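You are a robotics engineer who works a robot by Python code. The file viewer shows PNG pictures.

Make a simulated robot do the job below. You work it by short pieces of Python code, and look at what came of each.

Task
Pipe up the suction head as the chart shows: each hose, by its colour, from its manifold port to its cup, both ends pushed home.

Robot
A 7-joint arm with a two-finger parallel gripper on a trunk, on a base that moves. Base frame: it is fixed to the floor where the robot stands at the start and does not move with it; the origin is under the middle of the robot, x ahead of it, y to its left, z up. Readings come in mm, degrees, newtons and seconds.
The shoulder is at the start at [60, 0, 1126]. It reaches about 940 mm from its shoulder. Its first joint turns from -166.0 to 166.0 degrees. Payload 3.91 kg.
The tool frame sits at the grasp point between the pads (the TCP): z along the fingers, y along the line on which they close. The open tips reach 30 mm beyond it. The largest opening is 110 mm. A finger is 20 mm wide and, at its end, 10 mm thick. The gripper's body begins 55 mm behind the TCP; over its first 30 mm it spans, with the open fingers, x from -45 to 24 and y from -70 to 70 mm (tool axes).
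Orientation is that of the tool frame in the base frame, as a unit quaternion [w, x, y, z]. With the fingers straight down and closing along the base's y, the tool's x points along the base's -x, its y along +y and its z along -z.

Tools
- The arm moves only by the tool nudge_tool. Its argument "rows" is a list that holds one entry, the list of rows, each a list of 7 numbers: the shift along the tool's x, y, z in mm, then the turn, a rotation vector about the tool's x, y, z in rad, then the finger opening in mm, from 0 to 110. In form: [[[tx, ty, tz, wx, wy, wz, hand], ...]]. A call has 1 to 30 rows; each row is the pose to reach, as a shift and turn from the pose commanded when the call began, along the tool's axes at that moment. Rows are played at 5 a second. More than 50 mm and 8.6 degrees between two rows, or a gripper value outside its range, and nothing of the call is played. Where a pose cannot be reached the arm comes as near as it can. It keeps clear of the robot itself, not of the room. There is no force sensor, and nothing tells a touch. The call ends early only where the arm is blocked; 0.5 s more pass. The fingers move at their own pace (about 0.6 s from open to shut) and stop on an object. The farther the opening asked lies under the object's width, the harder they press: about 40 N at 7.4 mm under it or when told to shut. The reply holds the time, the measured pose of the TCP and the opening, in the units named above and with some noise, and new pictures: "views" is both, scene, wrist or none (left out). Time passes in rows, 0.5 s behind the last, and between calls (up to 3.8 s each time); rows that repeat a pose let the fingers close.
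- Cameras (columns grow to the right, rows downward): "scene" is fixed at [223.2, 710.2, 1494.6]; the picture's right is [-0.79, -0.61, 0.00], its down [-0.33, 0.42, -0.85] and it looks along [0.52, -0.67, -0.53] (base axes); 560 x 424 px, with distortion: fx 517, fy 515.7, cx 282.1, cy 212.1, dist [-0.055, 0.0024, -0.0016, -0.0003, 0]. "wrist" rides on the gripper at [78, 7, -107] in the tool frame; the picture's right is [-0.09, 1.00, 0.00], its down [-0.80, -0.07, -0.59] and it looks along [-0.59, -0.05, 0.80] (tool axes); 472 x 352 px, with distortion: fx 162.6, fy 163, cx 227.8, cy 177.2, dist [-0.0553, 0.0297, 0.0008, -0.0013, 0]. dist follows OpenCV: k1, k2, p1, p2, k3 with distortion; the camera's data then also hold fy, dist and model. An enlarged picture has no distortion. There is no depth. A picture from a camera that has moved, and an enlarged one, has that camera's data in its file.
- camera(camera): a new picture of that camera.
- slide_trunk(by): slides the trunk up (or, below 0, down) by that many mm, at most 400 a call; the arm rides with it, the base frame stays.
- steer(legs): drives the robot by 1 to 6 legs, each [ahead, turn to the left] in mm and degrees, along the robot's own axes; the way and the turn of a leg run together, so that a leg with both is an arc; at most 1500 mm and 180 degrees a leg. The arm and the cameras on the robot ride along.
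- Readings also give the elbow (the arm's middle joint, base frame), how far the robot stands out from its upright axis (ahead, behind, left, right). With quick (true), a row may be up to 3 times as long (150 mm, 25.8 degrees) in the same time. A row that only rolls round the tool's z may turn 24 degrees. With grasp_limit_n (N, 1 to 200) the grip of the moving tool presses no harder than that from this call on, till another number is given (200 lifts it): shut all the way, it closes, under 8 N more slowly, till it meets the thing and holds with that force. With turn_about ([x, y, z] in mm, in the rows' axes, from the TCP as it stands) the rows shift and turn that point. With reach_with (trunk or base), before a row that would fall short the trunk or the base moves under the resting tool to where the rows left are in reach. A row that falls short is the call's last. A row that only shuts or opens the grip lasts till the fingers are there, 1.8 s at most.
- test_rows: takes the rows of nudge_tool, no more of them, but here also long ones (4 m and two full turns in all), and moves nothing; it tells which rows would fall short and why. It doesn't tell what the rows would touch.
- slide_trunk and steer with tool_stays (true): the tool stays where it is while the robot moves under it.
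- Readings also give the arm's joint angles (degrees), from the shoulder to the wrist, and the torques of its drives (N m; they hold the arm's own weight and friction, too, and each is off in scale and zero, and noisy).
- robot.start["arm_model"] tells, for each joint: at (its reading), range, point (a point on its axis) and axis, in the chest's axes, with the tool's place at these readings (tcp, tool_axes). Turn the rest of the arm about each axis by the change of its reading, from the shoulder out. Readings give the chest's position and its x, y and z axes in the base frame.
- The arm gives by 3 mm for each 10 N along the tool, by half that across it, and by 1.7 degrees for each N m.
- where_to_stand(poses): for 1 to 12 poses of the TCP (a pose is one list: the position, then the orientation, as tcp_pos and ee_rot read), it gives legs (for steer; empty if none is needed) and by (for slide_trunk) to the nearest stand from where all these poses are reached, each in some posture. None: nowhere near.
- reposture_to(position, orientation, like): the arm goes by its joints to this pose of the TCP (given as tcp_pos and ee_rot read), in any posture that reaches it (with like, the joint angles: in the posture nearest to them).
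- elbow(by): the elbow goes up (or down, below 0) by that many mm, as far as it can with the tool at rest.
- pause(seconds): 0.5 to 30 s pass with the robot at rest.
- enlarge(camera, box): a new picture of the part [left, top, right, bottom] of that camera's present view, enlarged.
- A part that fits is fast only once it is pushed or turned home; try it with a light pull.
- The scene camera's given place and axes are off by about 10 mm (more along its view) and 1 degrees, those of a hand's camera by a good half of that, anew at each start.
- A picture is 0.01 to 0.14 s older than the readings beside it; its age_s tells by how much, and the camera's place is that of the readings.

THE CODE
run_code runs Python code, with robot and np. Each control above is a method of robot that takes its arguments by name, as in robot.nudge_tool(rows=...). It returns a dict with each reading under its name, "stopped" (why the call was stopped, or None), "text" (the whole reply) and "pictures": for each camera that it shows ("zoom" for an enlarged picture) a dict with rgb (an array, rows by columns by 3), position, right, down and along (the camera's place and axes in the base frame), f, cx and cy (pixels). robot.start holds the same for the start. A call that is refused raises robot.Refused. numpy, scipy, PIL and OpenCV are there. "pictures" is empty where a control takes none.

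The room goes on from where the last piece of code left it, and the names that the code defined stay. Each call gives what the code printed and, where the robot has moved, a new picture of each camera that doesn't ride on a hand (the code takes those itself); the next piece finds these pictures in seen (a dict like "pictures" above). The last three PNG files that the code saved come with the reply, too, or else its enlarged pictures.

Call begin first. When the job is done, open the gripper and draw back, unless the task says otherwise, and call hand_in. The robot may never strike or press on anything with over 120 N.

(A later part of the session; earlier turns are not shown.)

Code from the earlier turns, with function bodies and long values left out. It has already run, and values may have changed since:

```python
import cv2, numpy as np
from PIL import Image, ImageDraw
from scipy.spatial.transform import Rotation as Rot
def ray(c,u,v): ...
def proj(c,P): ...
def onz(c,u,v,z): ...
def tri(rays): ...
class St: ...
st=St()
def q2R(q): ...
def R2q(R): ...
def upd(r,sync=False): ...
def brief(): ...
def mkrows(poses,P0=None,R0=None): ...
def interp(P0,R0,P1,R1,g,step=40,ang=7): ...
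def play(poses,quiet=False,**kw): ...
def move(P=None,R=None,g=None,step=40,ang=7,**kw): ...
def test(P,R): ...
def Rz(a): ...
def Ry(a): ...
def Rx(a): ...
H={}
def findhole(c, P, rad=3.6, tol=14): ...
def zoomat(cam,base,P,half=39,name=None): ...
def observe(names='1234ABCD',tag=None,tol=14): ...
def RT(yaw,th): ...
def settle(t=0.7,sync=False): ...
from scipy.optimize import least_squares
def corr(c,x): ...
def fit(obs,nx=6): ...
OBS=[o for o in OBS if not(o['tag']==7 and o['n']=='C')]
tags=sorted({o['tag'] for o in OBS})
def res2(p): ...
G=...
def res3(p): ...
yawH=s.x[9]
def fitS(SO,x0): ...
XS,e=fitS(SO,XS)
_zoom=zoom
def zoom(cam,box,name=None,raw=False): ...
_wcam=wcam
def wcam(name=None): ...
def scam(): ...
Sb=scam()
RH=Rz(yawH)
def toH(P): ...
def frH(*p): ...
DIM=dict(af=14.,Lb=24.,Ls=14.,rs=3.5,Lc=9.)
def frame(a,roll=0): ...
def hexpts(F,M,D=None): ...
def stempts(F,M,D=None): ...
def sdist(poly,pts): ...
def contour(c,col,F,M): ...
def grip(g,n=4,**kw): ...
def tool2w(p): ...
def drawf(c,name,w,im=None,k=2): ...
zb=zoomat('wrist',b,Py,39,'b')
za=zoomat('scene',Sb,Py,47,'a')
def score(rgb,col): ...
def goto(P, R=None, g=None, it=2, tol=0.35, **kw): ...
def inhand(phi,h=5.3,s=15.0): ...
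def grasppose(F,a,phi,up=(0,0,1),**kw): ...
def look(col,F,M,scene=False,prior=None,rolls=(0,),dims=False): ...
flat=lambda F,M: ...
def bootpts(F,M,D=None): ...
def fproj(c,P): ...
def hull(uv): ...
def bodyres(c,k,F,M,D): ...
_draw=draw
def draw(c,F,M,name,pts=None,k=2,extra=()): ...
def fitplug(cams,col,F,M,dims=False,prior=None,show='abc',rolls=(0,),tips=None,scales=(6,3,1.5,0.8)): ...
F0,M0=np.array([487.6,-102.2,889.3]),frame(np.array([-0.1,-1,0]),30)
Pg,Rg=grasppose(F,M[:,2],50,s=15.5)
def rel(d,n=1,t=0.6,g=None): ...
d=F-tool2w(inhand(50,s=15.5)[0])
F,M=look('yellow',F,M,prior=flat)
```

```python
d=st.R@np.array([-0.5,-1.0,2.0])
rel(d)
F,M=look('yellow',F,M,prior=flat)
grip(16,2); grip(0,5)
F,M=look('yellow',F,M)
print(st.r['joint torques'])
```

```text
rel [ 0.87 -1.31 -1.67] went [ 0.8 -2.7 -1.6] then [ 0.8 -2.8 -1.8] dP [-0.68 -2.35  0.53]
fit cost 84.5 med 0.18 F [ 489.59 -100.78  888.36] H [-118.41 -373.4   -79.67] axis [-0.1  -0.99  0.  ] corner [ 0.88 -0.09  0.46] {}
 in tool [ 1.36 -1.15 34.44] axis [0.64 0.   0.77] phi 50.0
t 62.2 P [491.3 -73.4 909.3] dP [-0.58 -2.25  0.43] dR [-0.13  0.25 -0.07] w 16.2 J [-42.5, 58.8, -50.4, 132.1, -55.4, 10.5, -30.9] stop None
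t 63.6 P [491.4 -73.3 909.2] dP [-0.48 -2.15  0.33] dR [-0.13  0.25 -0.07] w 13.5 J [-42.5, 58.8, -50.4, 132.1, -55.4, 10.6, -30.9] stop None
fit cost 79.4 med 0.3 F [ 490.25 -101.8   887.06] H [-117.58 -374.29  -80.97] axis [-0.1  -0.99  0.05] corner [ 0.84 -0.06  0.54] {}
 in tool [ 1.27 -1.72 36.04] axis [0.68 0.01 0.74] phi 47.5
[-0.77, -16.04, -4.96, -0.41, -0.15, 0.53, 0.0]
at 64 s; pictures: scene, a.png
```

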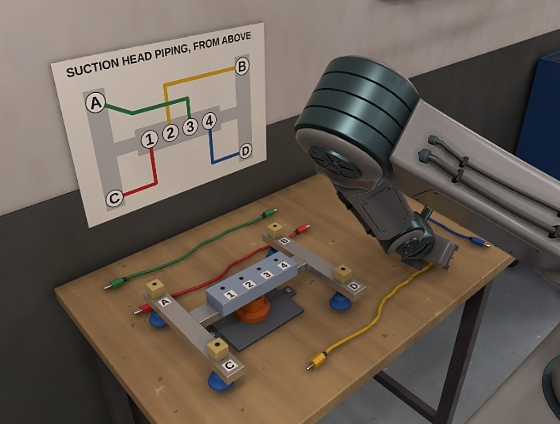

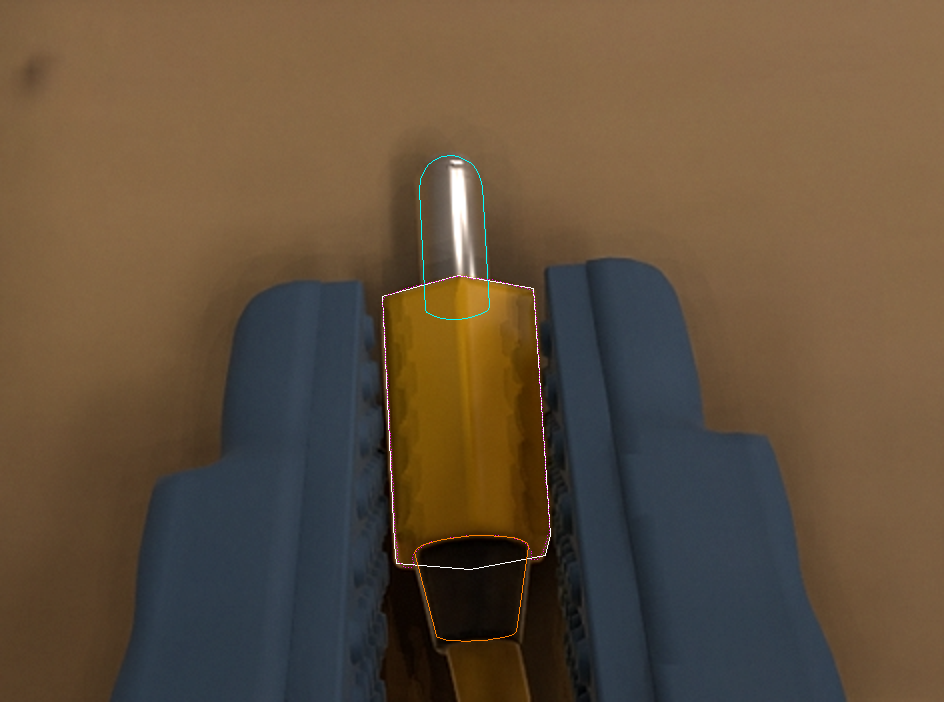

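```python
for i in range(5):
    if i>2: settle(0.5)
    b=wcam(); z=zoomat('wrist',b,F+st.R@np.array([0,i*2-4,0]))
    print((b['position']-st.P)@st.R,(z['position']-st.P)@st.R,z['right']@st.R*100,z['f'],z['cx'],z['cy'])
    F1,M1=fitplug([z],'yellow',F,M); print('   ',(F1-st.P)@st.R, (F1-z['position'])@np.stack([z['right'],z['down'],z['along']],1))
```

```text
[  78.25    0.62 -116.26] [  78.25    0.62 -116.26] [-8.3  99.65  0.13] 973.7 234.3 345.6
fit cost 83.9 med 0.31 F [ 490.25 -101.79  887.01] H [-117.58 -374.28  -81.02] axis [-0.1  -0.99  0.04] corner [ 0.84 -0.06  0.54] {}
    [ 1.23 -1.73 36.06] [  4.25 -29.58 168.07]
[  78.25    0.62 -116.26] [  78.25    0.62 -116.26] [-8.3  99.65  0.13] 974.9 222.1 345.8
fit cost 78.4 med 0.29 F [ 490.24 -101.54  887.5 ] H [-117.64 -374.04  -80.53] axis [-0.1  -0.99  0.04] corner [ 0.84 -0.06  0.54] {}
    [ 1.44 -1.69 35.56] [  4.27 -29.45 167.54]
[  78.25    0.62 -116.26] [  78.25    0.62 -116.26] [-8.3  99.65  0.13] 957.6 210.5 345.9
fit cost 85.1 med 0.33 F [ 490.2  -101.72  887.11] H [-117.65 -374.22  -80.92] axis [-0.1  -0.99  0.05] corner [ 0.84 -0.06  0.54] {}
    [ 1.26 -1.66 35.95] [  4.31 -29.54 167.95]
[  78.25    0.62 -116.26] [  78.25    0.62 -116.26] [-8.3  99.65  0.13] 973.7 197.6 351.7
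fit cost 79.1 med 0.29 F [ 490.23 -101.89  886.77] H [-117.59 -374.38  -81.26] axis [-0.1  -0.99  0.05] corner [ 0.84 -0.06  0.54] {}
    [ 1.11 -1.72 36.3 ] [  4.27 -29.63 168.33]
[  78.25    0.52 -116.27] [  78.25    0.52 -116.27] [-8.3  99.66  0.13] 973.7 185.8 351.7
fit cost 74.0 med 0.26 F [ 490.24 -101.9   886.78] H [-117.57 -374.4   -81.25] axis [-0.1  -0.99  0.05] corner [ 0.84 -0.06  0.54] {}
    [ 1.11 -1.83 36.29] [  4.25 -29.64 168.32]
at 65 s; pictures: scene, a.png
```

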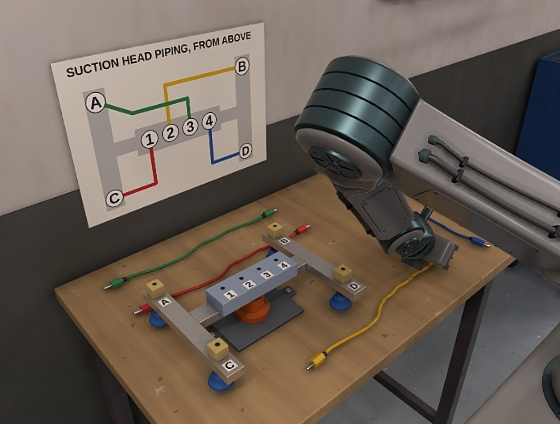

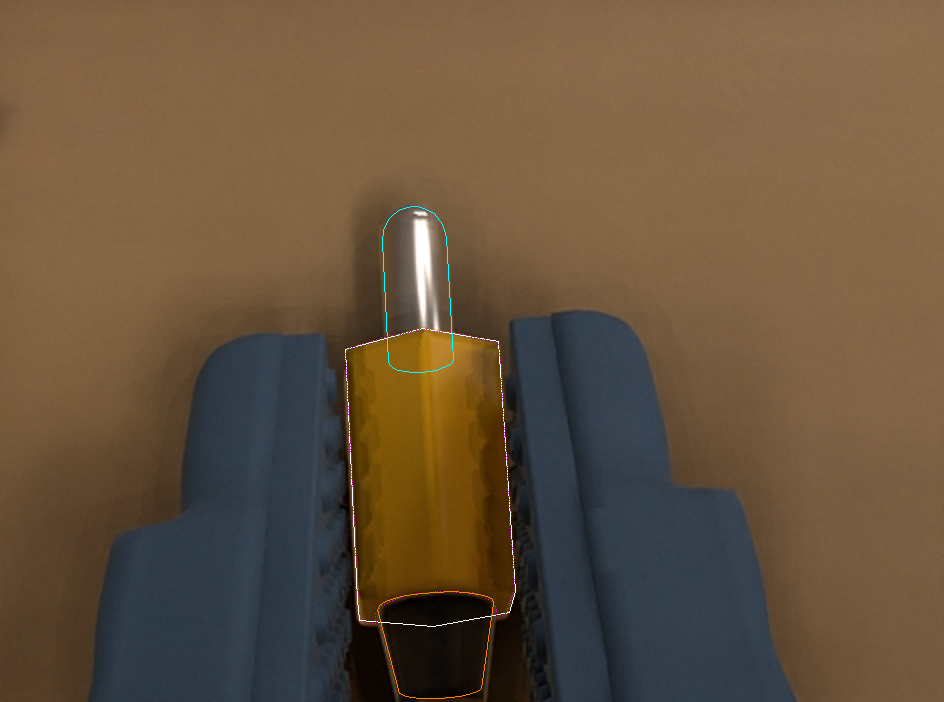

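```python
for t in tags:
    c=[o for o in OBS if o['tag']==t][0]['c']; Mc=np.stack([c['right'],c['down'],c['along']],1)
    if t==0: M0c=c['R'].T@Mc
    print(t,(c['position']-c['P'])@c['R'],np.degrees(Rot.from_matrix(c['R'].T@Mc@M0c.T).as_rotvec()))
pc=np.mean([(o['c']['position']-o['c']['P'])@o['c']['R'] for o in OBS],0)
Mc0=Rot.from_matrix([o['c']['R'].T@np.stack([o['c']['right'],o['c']['down'],o['c']['along']],1) for o in OBS]).mean().as_matrix()
def viaTCP(c):
    c=dict(c); c['position']=c['P']+c['R']@pc; c['right'],c['down'],c['along']=(c['R']@Mc0).T; return c
OB2=[dict(o,c=viaTCP(o['c'])) for o in OBS]
x,Hs,e=fit(OB2,6); print(x,'rms',np.sqrt((e**2).mean())); print(Hs)
for t in tags:
    ee=e[[o['tag']==t for o in OBS]]; print(t,len(ee),ee.mean(0),ee.std(0))
```

```text
0 [  76.9     6.16 -107.23] [-0. -0. -0.]
1 [  75.38    7.34 -107.42] [-0.02  0.04 -0.  ]
2 [  77.26    7.57 -105.91] [-0.09 -0.03  0.14]
3 [  75.03    6.81 -105.89] [ 0.04 -0.04  0.03]
4 [  77.04    9.6  -106.63] [ 0.09 -0.01  0.15]
5 [  75.92    7.21 -107.54] [ 0.07 -0.08 -0.15]
6 [  76.74    5.44 -107.28] [-0.02 -0.03 -0.07]
7 [  77.43    5.78 -106.57] [ 0.06 -0.09  0.04]
8 [  78.2     5.94 -106.68] [ 0.02 -0.06 -0.09]
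9 [  77.41    7.46 -107.19] [ 0.02 -0.04  0.17]
[-3.33  4.03 -6.11 -0.03 -0.15 -0.37] rms 0.6235373181530932
[[681.43 298.99 969.19]
 [674.99 263.86 969.38]
 [668.4  228.69 969.65]
 [662.04 193.64 969.55]
 [776.65 352.98 962.85]
 [732.32 108.81 963.1 ]
 [610.91 384.42 960.66]
 [566.51 139.13 963.72]]
0 6 [-0.46 -0.56] [0.17 0.23]
1 6 [-0.56  0.42] [0.13 0.06]
2 7 [ 0.31 -0.76] [0.22 0.16]
3 7 [0.87 1.35] [0.57 0.31]
4 7 [0.68 0.32] [0.19 0.18]
5 6 [-0.49  0.43] [0.17 0.35]
6 7 [ 0.29 -0.08] [0.31 0.06]
7 6 [-0.37 -0.08] [0.26 0.16]
8 5 [-0.56 -0.81] [0.19 0.07]
9 7 [ 0.25 -0.06] [0.27 0.09]
at 65 s; pictures: none, as the robot has not moved
```

```python
allv=[([660,240,1150],-10,0),([720,240,1100],-10,0),([650,250,1090],-10,25),([690,260,1100],35,10),([690,240,1100],-55,10),([670,230,1120],-100,10),([640,130,1090],-10,0),([640,360,1090],-10,0),([690,270,1120],80,10),([640,250,1060],-10,40)]
def variant(wc,wt,wm,rot):
    out=[]
    for o in OBS:
        P,yaw,th=allv[o['tag']]; c=dict(o['c']); Rc=RT(yaw,th)
        Mc=np.stack([c['right'],c['down'],c['along']],1) if rot=='cam' else Rc@Mc0
        R=Mc@Mc0.T
        c['position']=wc*o['c']['position']+wt*(c['P']+R@pc)+wm*(np.array(P)+R@pc); c['right'],c['down'],c['along']=Mc.T
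        out.append(dict(o,c=c))
    return out
for a_ in [(0,0,1,'cam'),(0,0,1,'cmd'),(.5,.5,0,'cam'),(1/3,1/3,1/3,'cam'),(.2,.2,.6,'cam')]:
    x,Hs,e=fit(variant(*a_),6); print(a_,x,'rms',np.sqrt((e**2).mean()),Hs[:4].mean(0),np.linalg.norm(Hs[0]-Hs[3]))
```

```text
(0, 0, 1, 'cam') [-5.04  1.69 -7.19 -0.34  0.12 -0.3 ] rms 0.2992414208289337 [671.16 247.53 968.08] 107.84229779332296
(0, 0, 1, 'cmd') [-4.36  1.21 -6.29 -0.33 -0.04 -0.2 ] rms 0.47692793542602924 [671.11 247.71 968.14] 107.47153792384569
(0.5, 0.5, 0, 'cam') [-4.51  4.92 -5.99  0.11  0.1  -0.39] rms 0.4367975046151527 [671.9  246.05 969.32] 107.37892939625608
(0.3333333333333333, 0.3333333333333333, 0.3333333333333333, 'cam') [-4.62  3.78 -6.38 -0.05  0.1  -0.36] rms 0.31478426567440027 [671.67 246.53 968.91] 107.48761988023357
(0.2, 0.2, 0.6, 'cam') [-4.76  2.88 -6.68 -0.17  0.1  -0.34] rms 0.26084175178816343 [671.47 246.92 968.55] 107.60469740708058
at 65 s; pictures: none, as the robot has not moved
```

```python
XW=np.array([-5.04,1.69,-7.19,-0.34,0.12,-0.3])
PC=np.array([79.2,2.3,-114.0]); MC=Mc0@Rot.from_rotvec(np.radians(XW[3:])).as_matrix(); FO=np.zeros(3)
st.cP=st.cP+np.array([0.91,-1.68,-0.05])
def fixw(c):
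    c=dict(c); Mr=np.stack([c['right'],c['down'],c['along']],1); U,_,Vt=np.linalg.svd(Mr); R=U@Vt@Mc0.T
    c['R']=R; c['P']=st.cP.copy(); c['position']=c['P']+R@PC; c['right'],c['down'],c['along']=(R@MC).T; st.eR=R
    return c
def zoom(cam,box,name=None):
    c=_zoom(cam,box,name); return fixw(c) if cam=='wrist' else corr(c,XS)
def wcam(name=None): return fixw(_wcam(name))
def tool2w(p): return st.cP+np.array(p,float)@st.cR.T
def goto(P,R=None,g=None,**kw):
    move(P,R,g,quiet=True,**kw); settle(0.5); brief()
def look(col,F,M,scene=False,prior=None,rolls=(0,),dims=False,**kw):
    C=F-4*M[:,2]; b=wcam(); cs=[zoomat('wrist',b,C,39)]
    if scene: cs.append(zoomat('scene',Sb,C,47))
    st.cs=cs
    F,M=fitplug(cs,col,F,M,prior=prior,rolls=rolls,dims=dims,**kw); R=cs[0]['R']
    st.Ft=(F-st.cP)@R; st.Mt=R.T@M
    print(' in tool',st.Ft,'axis',st.Mt[:,2].round(3),'phi',np.degrees(np.arctan2(st.Mt[2,2],st.Mt[0,2])).round(1))
    return F,M
def held(col,**kw):
    wcam(); return look(col,st.cP+st.eR@st.Ft,st.eR@st.Mt,**kw)
F,M=look('yellow',F,M); print('want',inhand(50,s=15.5)[0])
F,M=look('yellow',F,M,prior=flat)
move(st.cP+[0,0,60],step=15); settle()
F,M=held('yellow')
```

```text
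fit cost 76.6 med 0.27 F [ 489.61 -103.49  885.66] H [-117.91 -376.07  -82.37] axis [-0.1  -0.99  0.04] corner [ 0.84 -0.06  0.54] {}
 in tool [ 2.02  0.04 38.5 ] axis [0.68 0.01 0.74] phi 47.6
want [ 4.02  0.   38.47]
fit cost 172.4 med 0.49 F [ 489.68 -102.69  886.83] H [-117.99 -375.27  -81.2 ] axis [-0.11 -0.99  0.  ] corner [ 0.84 -0.09  0.53] {}
 in tool [ 2.4   0.06 37.14] axis [0.64 0.01 0.77] phi 49.9
t 65.8 P [490.7 -72.7 967.5] dP [-2.09  0.13 -1.32] dR [-0.02  0.29 -0.17] w 13.5 J [-43.1, 46.8, -52.6, 133.8, -54.4, 18.1, -40.2] stop None
fit cost 417.3 med 0.33 F [ 489.66 -104.4   943.34] H [-117.71 -376.96  -24.69] axis [-0.09 -1.    0.02] corner [ 0.83 -0.06  0.55] {}
 in tool [ 0.81 -0.14 40.68] axis [ 0.66 -0.01  0.75] phi 48.7
at 67 s; pictures: scene, a.png
```

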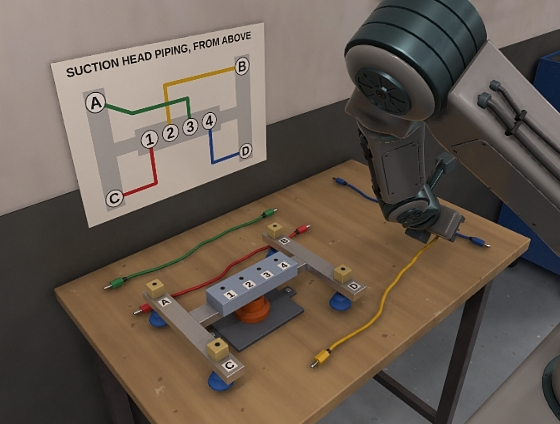

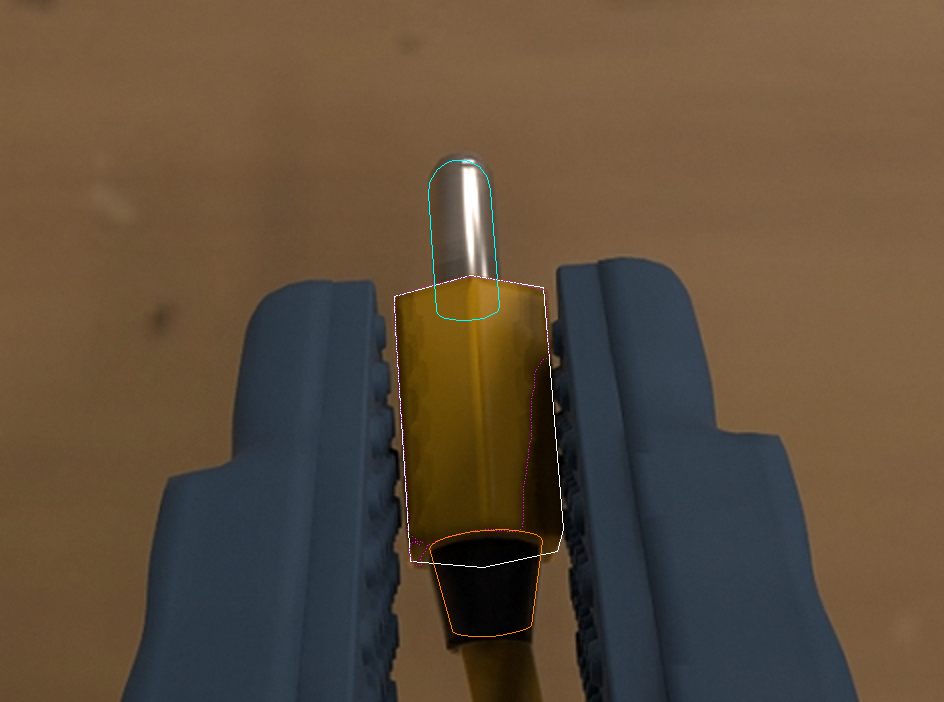

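```python
st.Ft=np.array([2.3,0.05,37.6])
move(frH(-130,-290,100),RT(80,-40),step=25)
move(frH(-120,-220,200),RT(80,0),step=25,ang=6)
S1=scam(); Image.fromarray(S1['rgb']).save('a.png')
move(frH(-120,-200,230),RT(70,40),step=25,ang=6); settle(1.5)
print(st.r['elbow'])
Fw=tool2w(st.Ft)
z=zoomat('scene',Sb,Fw,47,'b')
```

```text
t 68.0 P [ 492.1  -16.2 1066.4] dP [-0.81  0.44 -1.63] dR [-0.16  0.33 -0.04] w 13.5 J [-43.4, 18.1, -45.3, 131.0, -41.6, 43.8, -58.4] stop None
t 70.0 P [ 516.6   50.9 1167.9] dP [ 1.49  0.4  -0.13] dR [0.   0.   0.02] w 13.5 J [-32.3, 1.6, -39.8, 117.0, 1.3, 61.7, -98.5] stop None
t 72.4 P [ 517.    69.8 1198. ] dP [-1.64 -0.38 -0.03] dR [ 0.02 -0.3  -0.39] w 13.5 J [-19.8, 4.4, -45.7, 118.0, 42.8, 76.9, -123.3] stop None
[218.9, 140.8, 1505.3]
at 75 s; pictures: scene, a.png, b.png
```

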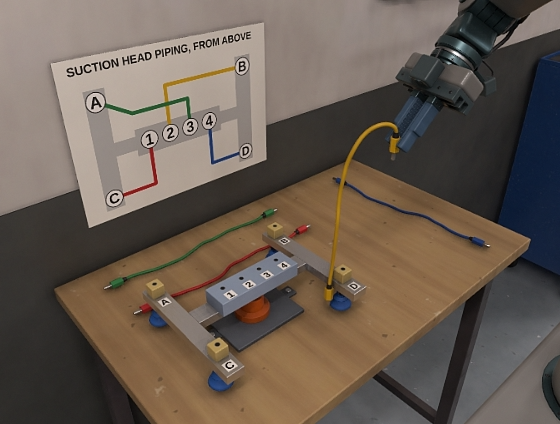

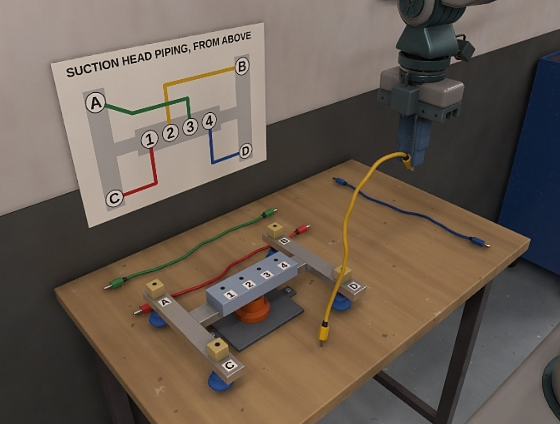

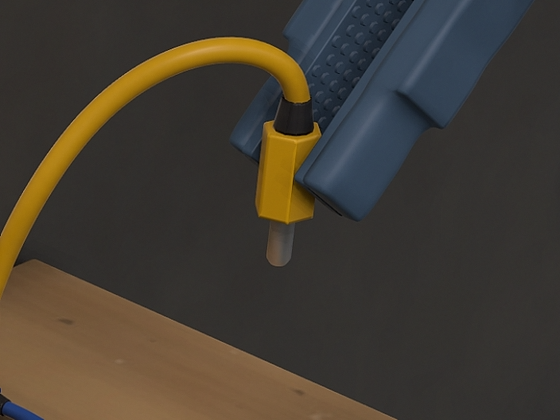

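```python
F,M=held('yellow',scene=True)
print('tip in tool',st.Ft+14*st.Mt[:,2])
W=wcam('c')
```

```text
fit cost 1299.9 med 1.91 F [ 525.42   89.41 1168.26] H [-116.72 -179.88  200.23] axis [-0.03 -0.04 -1.  ] corner [ 0.6  -0.8   0.02] {}
 in tool [ 3.55  0.33 35.91] axis [0.68 0.01 0.73] phi 47.3
tip in tool [13.04  0.46 46.2 ]
at 78 s; pictures: a.png, b.png, c.png
```

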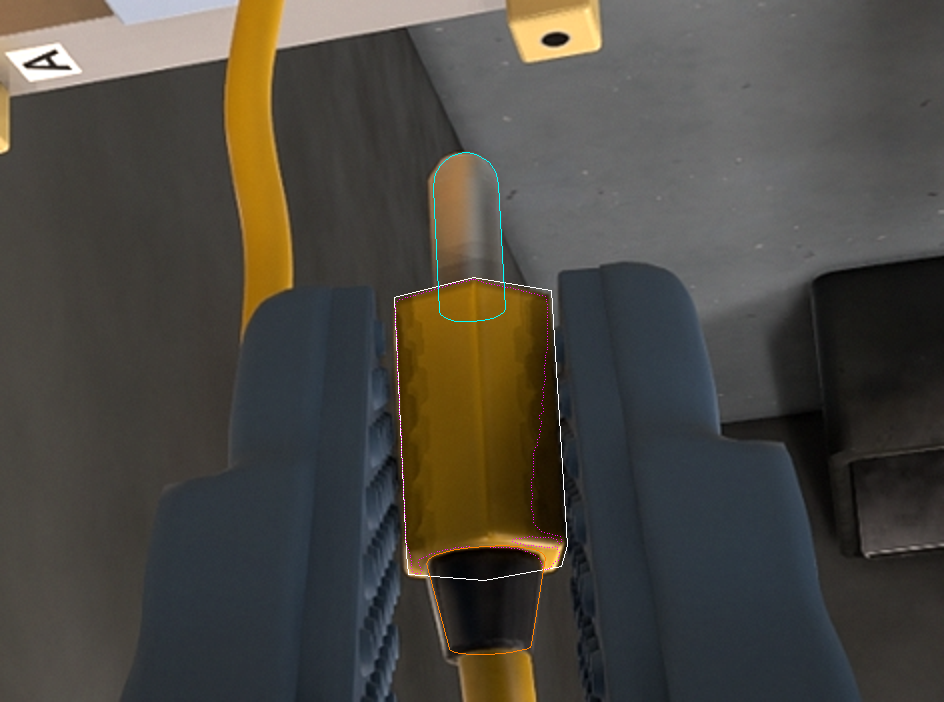

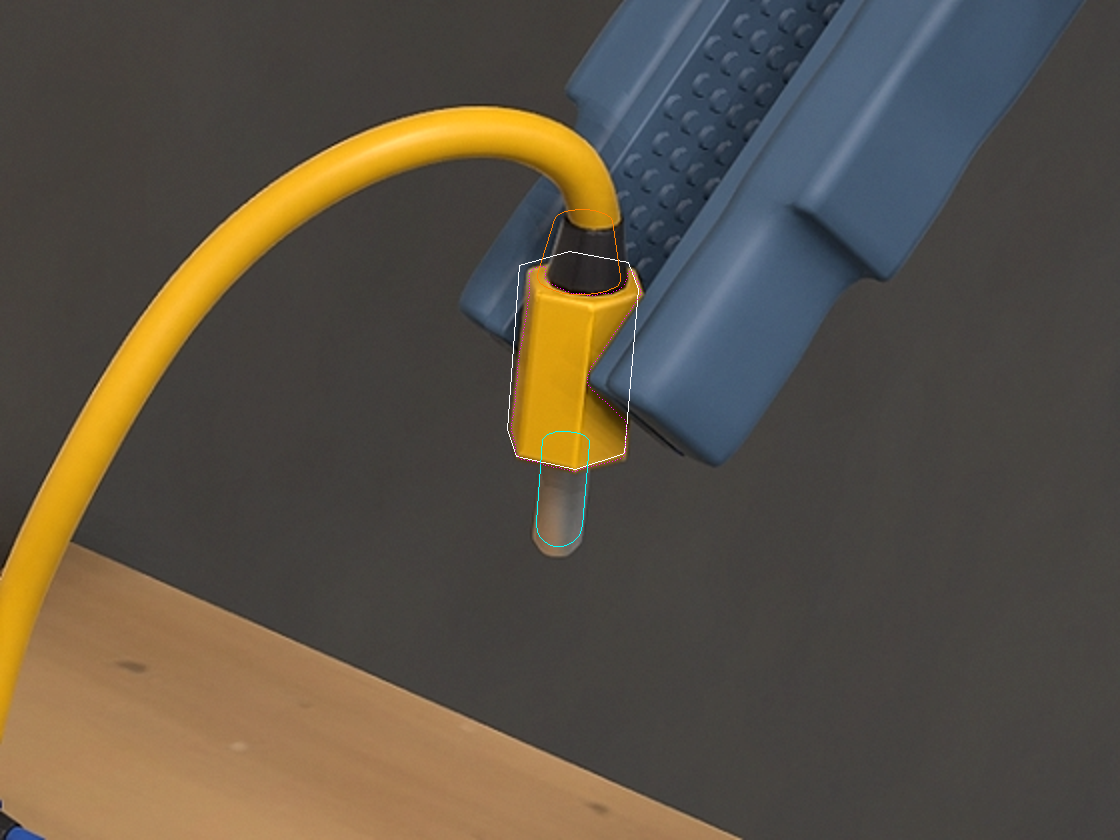

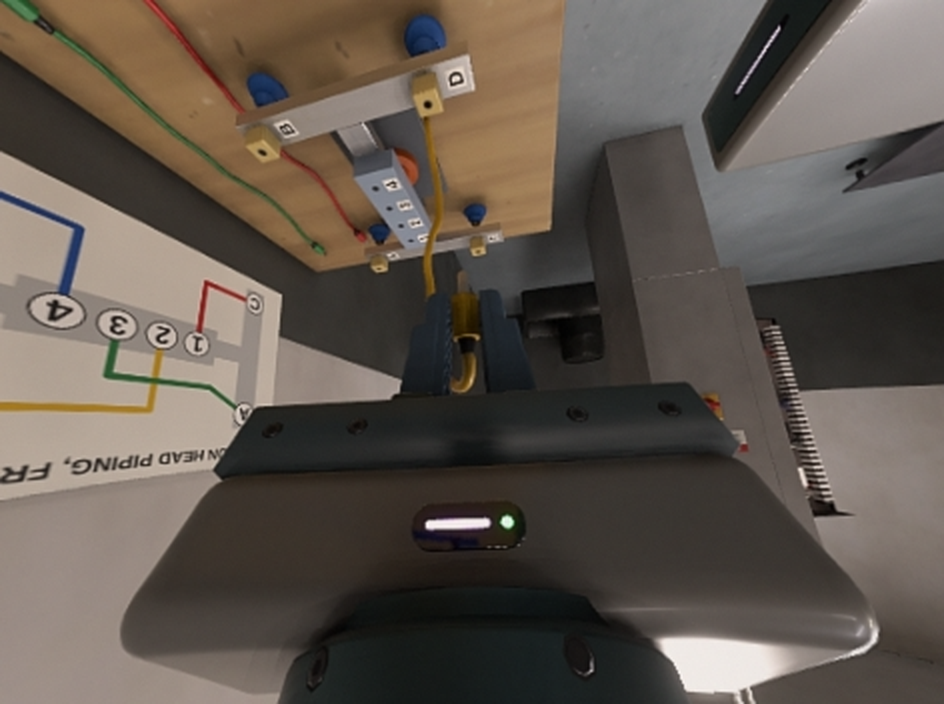

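```python
st.Ft=np.array([3.0,0.1,36.8]); 
def poseF(Fh,d,th=None,Ft=None):
    # tool pose that puts the held plug's front face at Fh (head frame), fingers pointing along d (deg, head frame)
    th=90-np.degrees(np.arctan2(st.Mt[2,2],st.Mt[0,2])) if th is None else th
    R=RT(d+yawH,th); return frH(Fh)-R@(st.Ft if Ft is None else Ft),R
def moveF(Fh,d,th=None,step=25,ang=6,quiet=False):
    P1,R1=poseF(Fh,d,th); F0=tool2w(st.Ft); F1=frH(Fh)
    ps=[(p-R@st.Ft,R,g) for p,R,g in interp(F0,st.cR,F1,R1,st.g,step,ang)]
    return play(ps,quiet=quiet)
def snap(name):
    c=scam(); Image.fromarray(c['rgb']).save(name+'.png'); return c
moveF([-60,-230,220],20)
moveF([-50,-240,200],-35); settle(1.5); snap('a')
moveF([-45,-225,140],-35,step=15); settle(1); snap('b')
moveF([-35,-170,110],-30,step=15); settle(1)
```

```text
t 80.4 P [ 548.9   27.  1216.4] dP [-1.12  0.92 -0.72] dR [-0.02 -0.06  0.01] w 13.5 J [-18.2, -12.0, -34.7, 129.1, 37.3, 30.9, -65.7] stop None
t 83.1 P [ 562.4   34.1 1197.8] dP [-1.98 -0.41  0.68] dR [-0.16 -0.06 -0.06] w 13.5 J [56.6, -12.7, 55.2, 130.0, -32.8, 25.0, 61.9] stop None
t 87.4 P [ 569.7   48.6 1137.1] dP [-2.25  0.21 -0.02] dR [-0.16  0.05  0.02] w 13.5 J [85.4, -14.0, 86.3, 134.7, -45.6, 16.8, 80.4] stop None
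t 90.1 P [ 590.2  100.  1106.3] dP [ 0.03  0.71 -0.82] dR [-0.1   0.23 -0.21] w 13.5 J [93.6, -19.8, 100.5, 134.8, -44.2, 11.9, 84.2] stop None
at 91 s; pictures: scene, a.png, b.png
```

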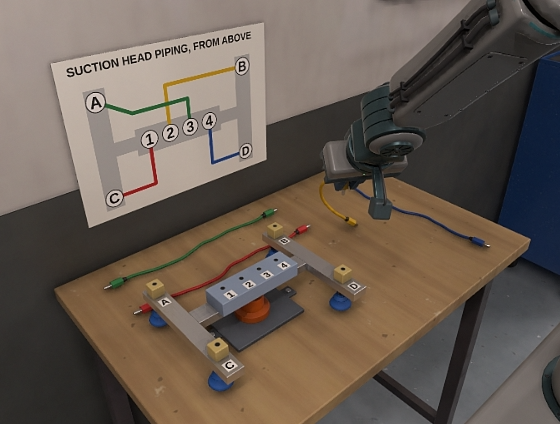

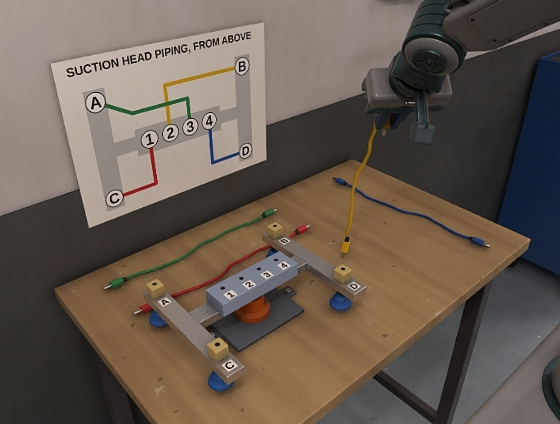

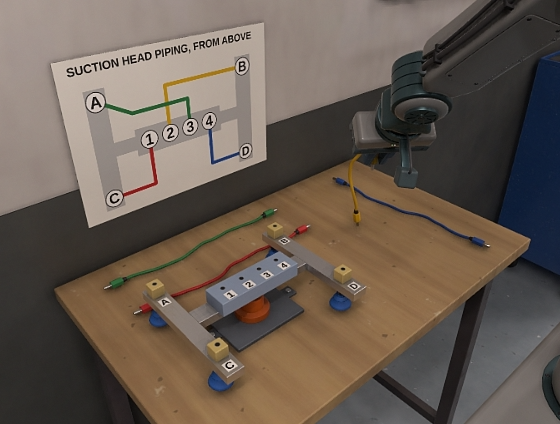

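```python
print(toH(onz(Sb,351,221,890)), st.r['elbow'])
moveF([-15,-80,90],0,step=15); snap('a')
moveF([0,18,45],40,step=15); settle(1); print(st.r['elbow'])
W=wcam('w')
z=zoomat('scene',Sb,H['2']+[0,0,20],47,'b')
```

```text
[  74.39 -328.07  -78.03] [226.6, 280.2, 1481.8]
t 93.4 P [ 621.8  174.6 1087.5] dP [1.02 0.92 0.38] dR [-0.08  0.05  0.28] w 13.5 J [100.3, -19.4, 109.9, 135.9, -54.1, -8.1, 73.5] stop None
t 96.0 P [ 654.1  252.5 1041.5] dP [-1.47  0.32 -0.62] dR [-0.12  0.07 -0.27] w 13.5 J [117.0, -31.9, 121.8, 129.5, -71.0, -42.5, 62.2] stop None
[316.6, 312.6, 1439.3]
at 97 s; pictures: scene, a.png, w.png, b.png
```

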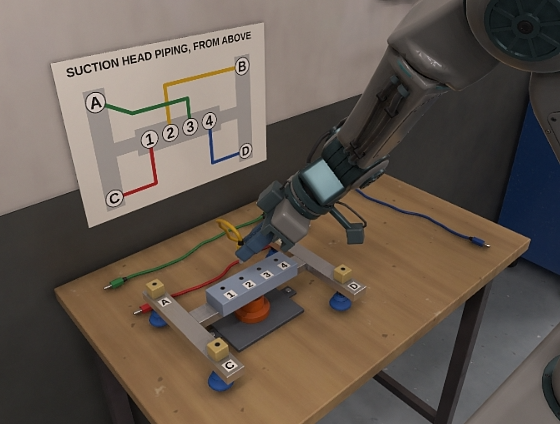

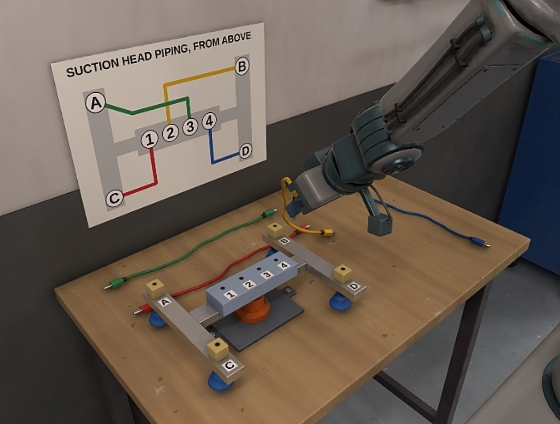

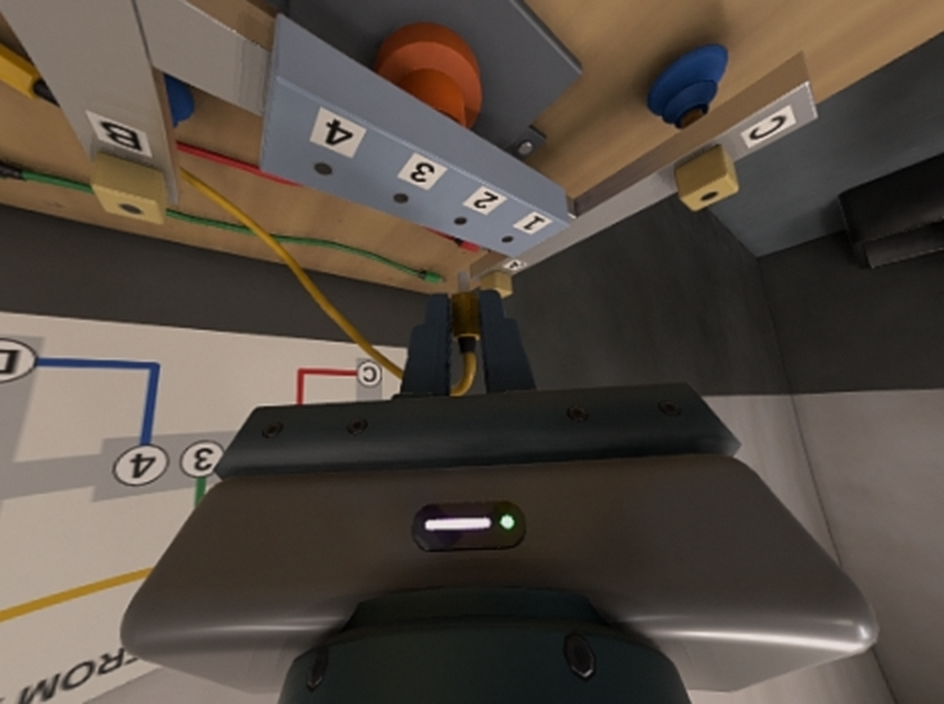

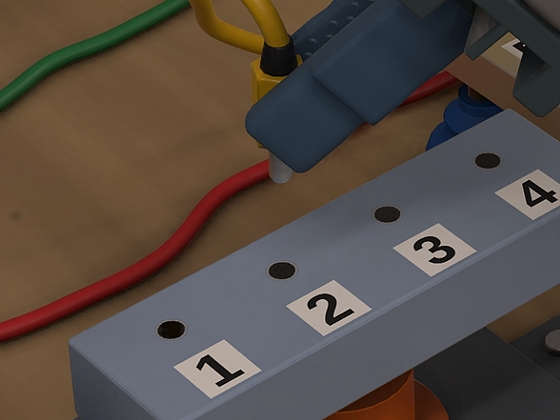

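```python
def findhole2(c,P,tol=4.0):
    # fit of a dark disc (radius 3.55) with light rim in the port's plane
    k=8; gx=np.arange(-10*k,10*k+1)/k; X,Y=np.meshgrid(gx,gx)
    pts=P+np.stack([X.ravel(),Y.ravel(),0*X.ravel()],1)@RH.T
    uv=fproj(c,pts).astype(np.float32)
    g=cv2.remap(c['rgb'].astype(np.float32).mean(2),uv[:,0].reshape(X.shape),uv[:,1].reshape(X.shape),cv2.INTER_LINEAR,borderMode=cv2.BORDER_REPLICATE)
    t=np.arange(-5*k,5*k+1)/k; r=np.hypot(*np.meshgrid(t,t))
    T=np.clip((r-3.55)/0.5+0.5,0,1).astype(np.float32); mask=(r<4.9).astype(np.float32)
    sc=np.nan_to_num(cv2.matchTemplate(g,T,cv2.TM_CCOEFF_NORMED,mask=mask),posinf=0,neginf=0)
    sc[r>tol]=-1; j,i=np.unravel_index(sc.argmax(),sc.shape)
    if not(0<i<sc.shape[1]-1 and 0<j<sc.shape[0]-1): return None
    q=lambda a,b,c_:0.5*(a-c_)/(a-2*b+c_-1e-9)
    o=np.array([t[i]+q(*sc[j,i-1:i+2])/k,t[j]+q(*sc[j-1:j+2,i])/k,0])
    return fproj(c,(P+RH@o)[None])[0],o,float(sc[j,i])
def locw(ns,tol=4.9,minsc=0.8):
    b=wcam(); ob=[]
    for n in ns:
        z=zoomat('wrist',b,H[n])
        if z is None: continue
        f=findhole2(z,H[n],tol)
        if f and f[2]>minsc: ob.append((n,z,f[0]))
        print('  ',n,None if f is None else (f[1][:2],round(f[2],2)),end='')
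    print()
    piv=tool2w(st.Ft)
    def ap(c,x):
        c=dict(c); Q=Rot.from_rotvec(np.radians(x[3:])).as_matrix()
        c['position']=piv+Q@(c['position']-piv)+x[:3]
        for k in('right','down','along'): c[k]=Q@c[k]
        c['P']=piv+Q@(c['P']-piv)+x[:3]; c['R']=Q@c['R']; return c
    s=least_squares(lambda x:np.r_[np.concatenate([fproj(ap(z,x),H[n][None])[0]-uv for n,z,uv in ob])/0.5,x/np.array([1.5,1.5,1.5,.15,.15,.15])],np.zeros(6))
    print('  hand off by (head axes)',s.x[:3]@RH,'rot',s.x[3:],'res px',(s.fun[:-6]*.5).round(1))
    st.off=s.x[:3]
    return lambda c:ap(c,s.x)
moveF([0,18,18.5],40,step=10); settle(0.7)
fx=locw('1234BC')
b=wcam(); zw=fx(zoomat('wrist',b,H['2']+[0,0,14])); zs=zoomat('scene',Sb,H['2']+[0,0,10],47)
Fw=zw['P']+zw['R']@st.Ft; Mw=zw['R']@st.Mt
draw(zw,Fw,Mw,'a',extra=[H['2']]); 
def crop(c,P,half,k):
    uv=fproj(c,np.array(P)[None])[0]; x0,y0=int(uv[0]-half),int(uv[1]-half*0.8)
    c=dict(c); pad=cv2.copyMakeBorder(c['rgb'],400,400,400,400,cv2.BORDER_REPLICATE)
    c['rgb']=pad[400+y0:400+y0+int(1.6*half),400+x0:400+x0+2*half]; c['cx']-=x0; c['cy']-=y0; return c
draw(crop(zs,H['2']+[0,0,12],90,5),Fw,Mw,'b',k=5,extra=[H['2']])
print('tip',toH(Fw+14*Mw[:,2]),Mw[:,2]@RH)
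```

```text
t 98.3 P [ 655.4  252.1 1015.8] dP [-0.17 -0.08  0.18] dR [-0.27  0.14  0.05] w 13.5 J [119.6, -35.9, 124.5, 130.1, -65.3, -45.4, 57.4] stop None
   1 (array([2.5 , 2.92]), 0.99)   2 (array([2.47, 2.36]), 0.96)   3 (array([2.27, 1.93]), 0.96)   4 (array([2.23, 1.59]), 0.98)   B (array([2.74, 1.01]), 0.99)   C (array([1.49, 3.72]), 0.98)
  hand off by (head axes) [-1.07 -1.27 -0.83] rot [-0.08  0.03 -0.02] res px [-0.1 -0.1  0.4 -0.1 -0.   0.2 -0.2  0.  -0.  -0.  -0.1 -0. ]
tip [-1.15 16.7   3.64] [-0.01  0.   -1.  ]
at 100 s; pictures: scene, a.png, b.png
```

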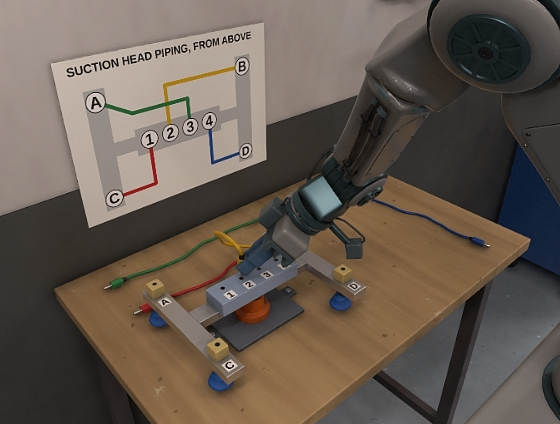

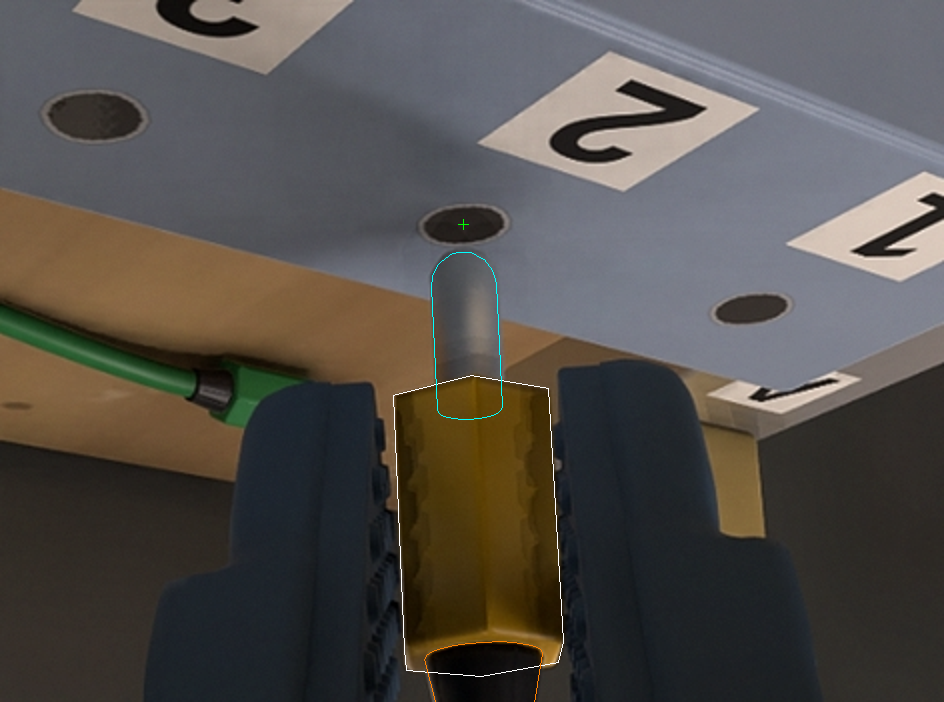

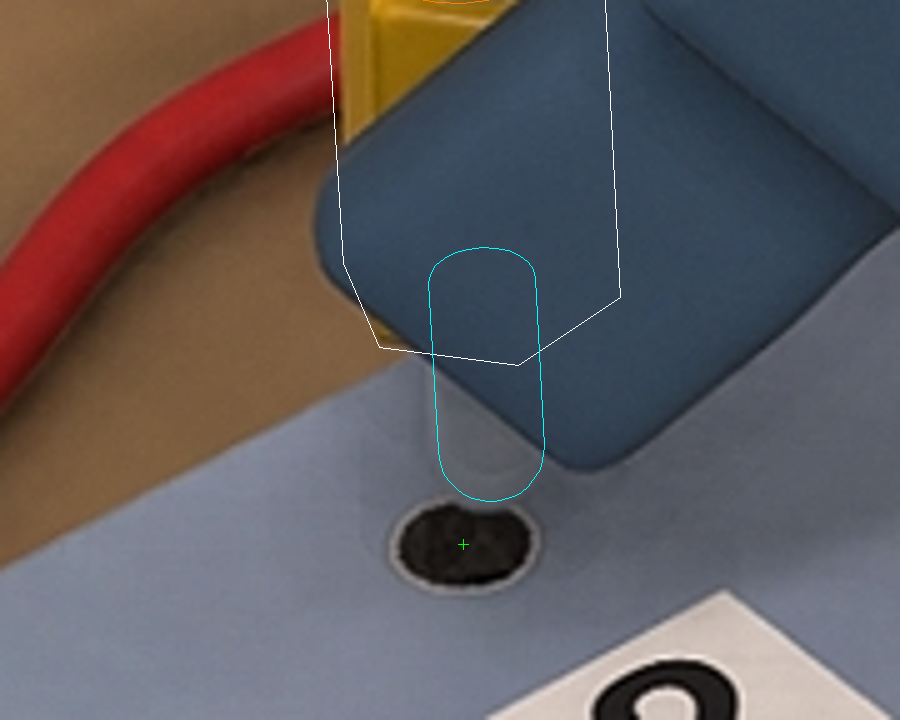

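```python
DIM.update(rs=3.0)
def shiftH(d,step=2.0,t=0.6):
    move(st.cP+RH@np.array(d,float),step=step,quiet=True); settle(t)
def check(n,ns,scene=True,refit=None):
    fx=locw(ns); b=wcam(); zw=fx(zoomat('wrist',b,H[n]+[0,0,14]))
    Fw=zw['P']+zw['R']@st.Ft; Mw=zw['R']@st.Mt
    draw(zw,Fw,Mw,'a',extra=[H[n]]); st.zw=zw
    if scene:
        zs=zoomat('scene',Sb,H[n]+[0,0,10],47); draw(crop(zs,H[n]+[0,0,14],100,4),Fw,Mw,'b',k=4,extra=[H[n]]); st.zs=zs
    print('F rel',toH(Fw)-G[n],'tip rel',toH(Fw+14*Mw[:,2])-G[n],'axis',(Mw[:,2]@RH).round(3),'dP',(st.P-st.cP)@RH,'w',st.w,'tq',st.r['joint torques'])
    return toH(Fw+14*Mw[:,2])-G[n]
shiftH([0.9,1.05,-1.5]); check('2','134BC')
shiftH([0,0,-8]); check('2','134BC')
```

```text
1 (array([2.55, 2.66]), 0.99)   3 (array([2.42, 1.66]), 0.95)   4 (array([2.36, 1.25]), 0.97)   B (array([2.77, 0.46]), 0.99)   C (array([1.46, 3.94]), 0.98)
  hand off by (head axes) [-0.91 -0.87 -0.98] rot [-0.06 -0.06  0.02] res px [ 0.2  0.   0.2  0.1 -0.2 -0.1  0.   0.  -0.1 -0.1]
F rel [-0.07  0.07 15.93] tip rel [-0.16  0.11  1.93] axis [-0.01  0.   -1.  ] dP [-0.96  0.59 -0.22] w 13.5 tq [-0.72, 14.66, -3.52, -4.41, 0.48, -0.39, 0.02]
   1 (array([0.32, 0.52]), 0.99)   3 (array([0.14, 0.78]), 0.92)   4 (array([0.04, 0.98]), 0.98)   B (array([-0.74,  1.44]), 0.99)   C (array([0.77, 0.47]), 0.98)
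  hand off by (head axes) [-0.87 -1.14  0.37] rot [-0.06 -0.01  0.02] res px [ 0.1 -0.1  0.  -0.1 -0.1 -0.  -0.   0.1 -0.   0.1]
F rel [ 0.1  -0.12  9.4 ] tip rel [ 0.05 -0.04 -4.6 ] axis [-0.    0.01 -1.  ] dP [-0.92 -0.22  0.68] w 13.5 tq [-0.72, 13.27, -3.0, -3.34, 0.13, -0.15, 0.02]
at 103 s; pictures: scene, a.png, b.png
```

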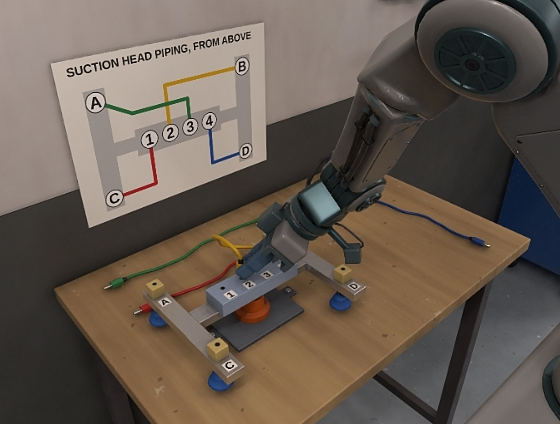

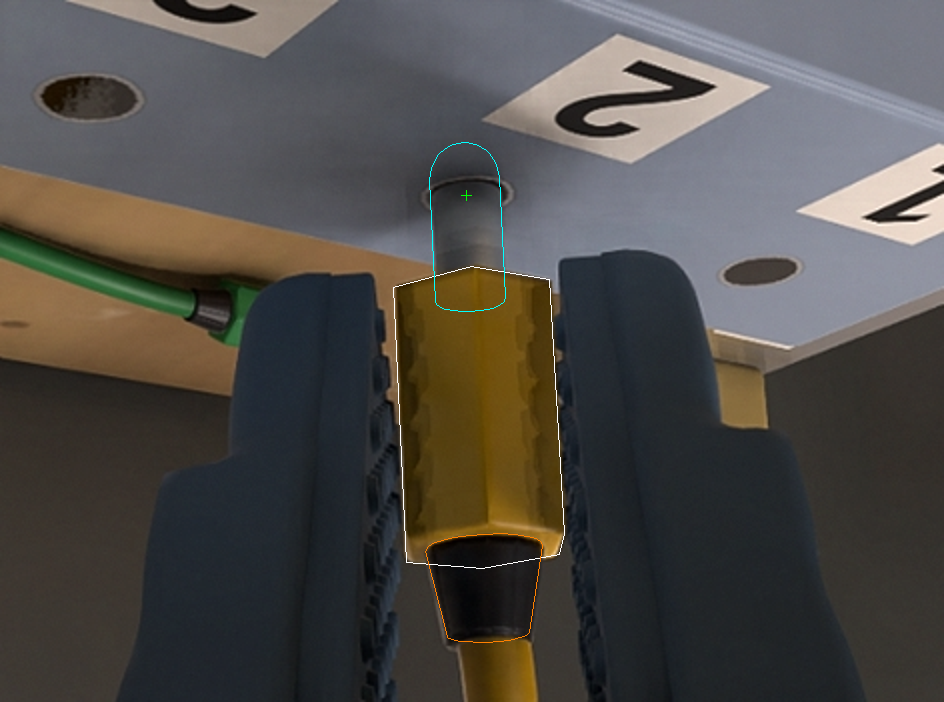

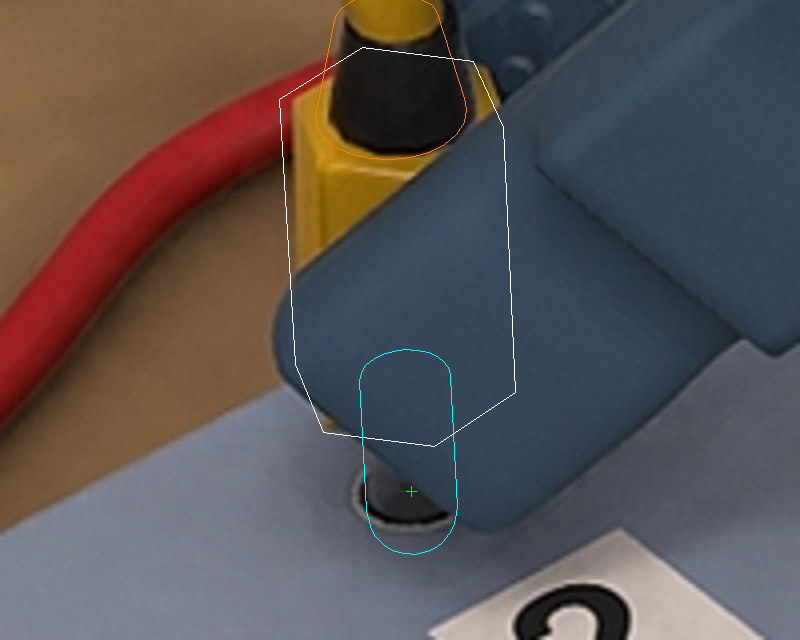

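```python
shiftH([0,0,-5]); check('2','134BC')
shiftH([0,0,-4]); check('2','134BC')
```

```text
1 (array([-1.66, -1.63]), 0.98)   3 (array([-1.87, -0.34]), 0.89)   4 (array([-1.92,  0.6 ]), 0.97)   B (array([-3.76,  2.26]), 0.98)   C (array([ 0.2 , -2.52]), 0.98)
  hand off by (head axes) [-0.95 -1.22  1.42] rot [-0.08  0.   -0.03] res px [-0.1 -0.1  0.5  0.2 -0.4 -0.1  0.  -0.  -0.1 -0. ]
F rel [ 0.06 -0.12  5.51] tip rel [ 0.04 -0.02 -8.49] axis [-0.    0.01 -1.  ] dP [-0.98 -1.04  2.88] w 13.5 tq [-0.83, 12.27, -2.57, -2.43, -0.17, -0.02, 0.03]
   1 (array([-1.77,  1.89]), 0.21)   3 (array([-4.32, -2.06]), 0.32)   4 (array([-4.82, -0.31]), 0.58)   B (array([0.94, 4.19]), 0.35)   C (array([-2.79,  1.21]), 0.35)
Traceback (most recent call last):
  File "code37", line 3, in <module>
    shiftH([0,0,-4]); check('2','134BC')
                      ~~~~~^^^^^^^^^^^^^
  File "code36", line 6, in check
    fx=locw(ns); b=wcam(); zw=fx(zoomat('wrist',b,H[n]+[0,0,14]))
  File "code35", line 31, in locw
    s=least_squares(lambda x:np.r_[np.concatenate([fproj(ap(z,x),H[n][None])[0]-uv for n,z,uv in ob])/0.5,x/np.array([1.5,1.5,1.5,.15,.15,.15])],np.zeros(6))
  File "code35", line 31, in <lambda>
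    s=least_squares(lambda x:np.r_[np.concatenate([fproj(ap(z,x),H[n][None])[0]-uv for n,z,uv in ob])/0.5,x/np.array([1.5,1.5,1.5,.15,.15,.15])],np.zeros(6))
                                   ~~~~~~~~~~~~~~^^^^^^^^^^^^^^^^^^^^^^^^^^^^^^^^^^^^^^^^^^^^^^^^^^^^
ValueError: need at least one array to concatenate
at 106 s; pictures: scene, a.png, b.png
```

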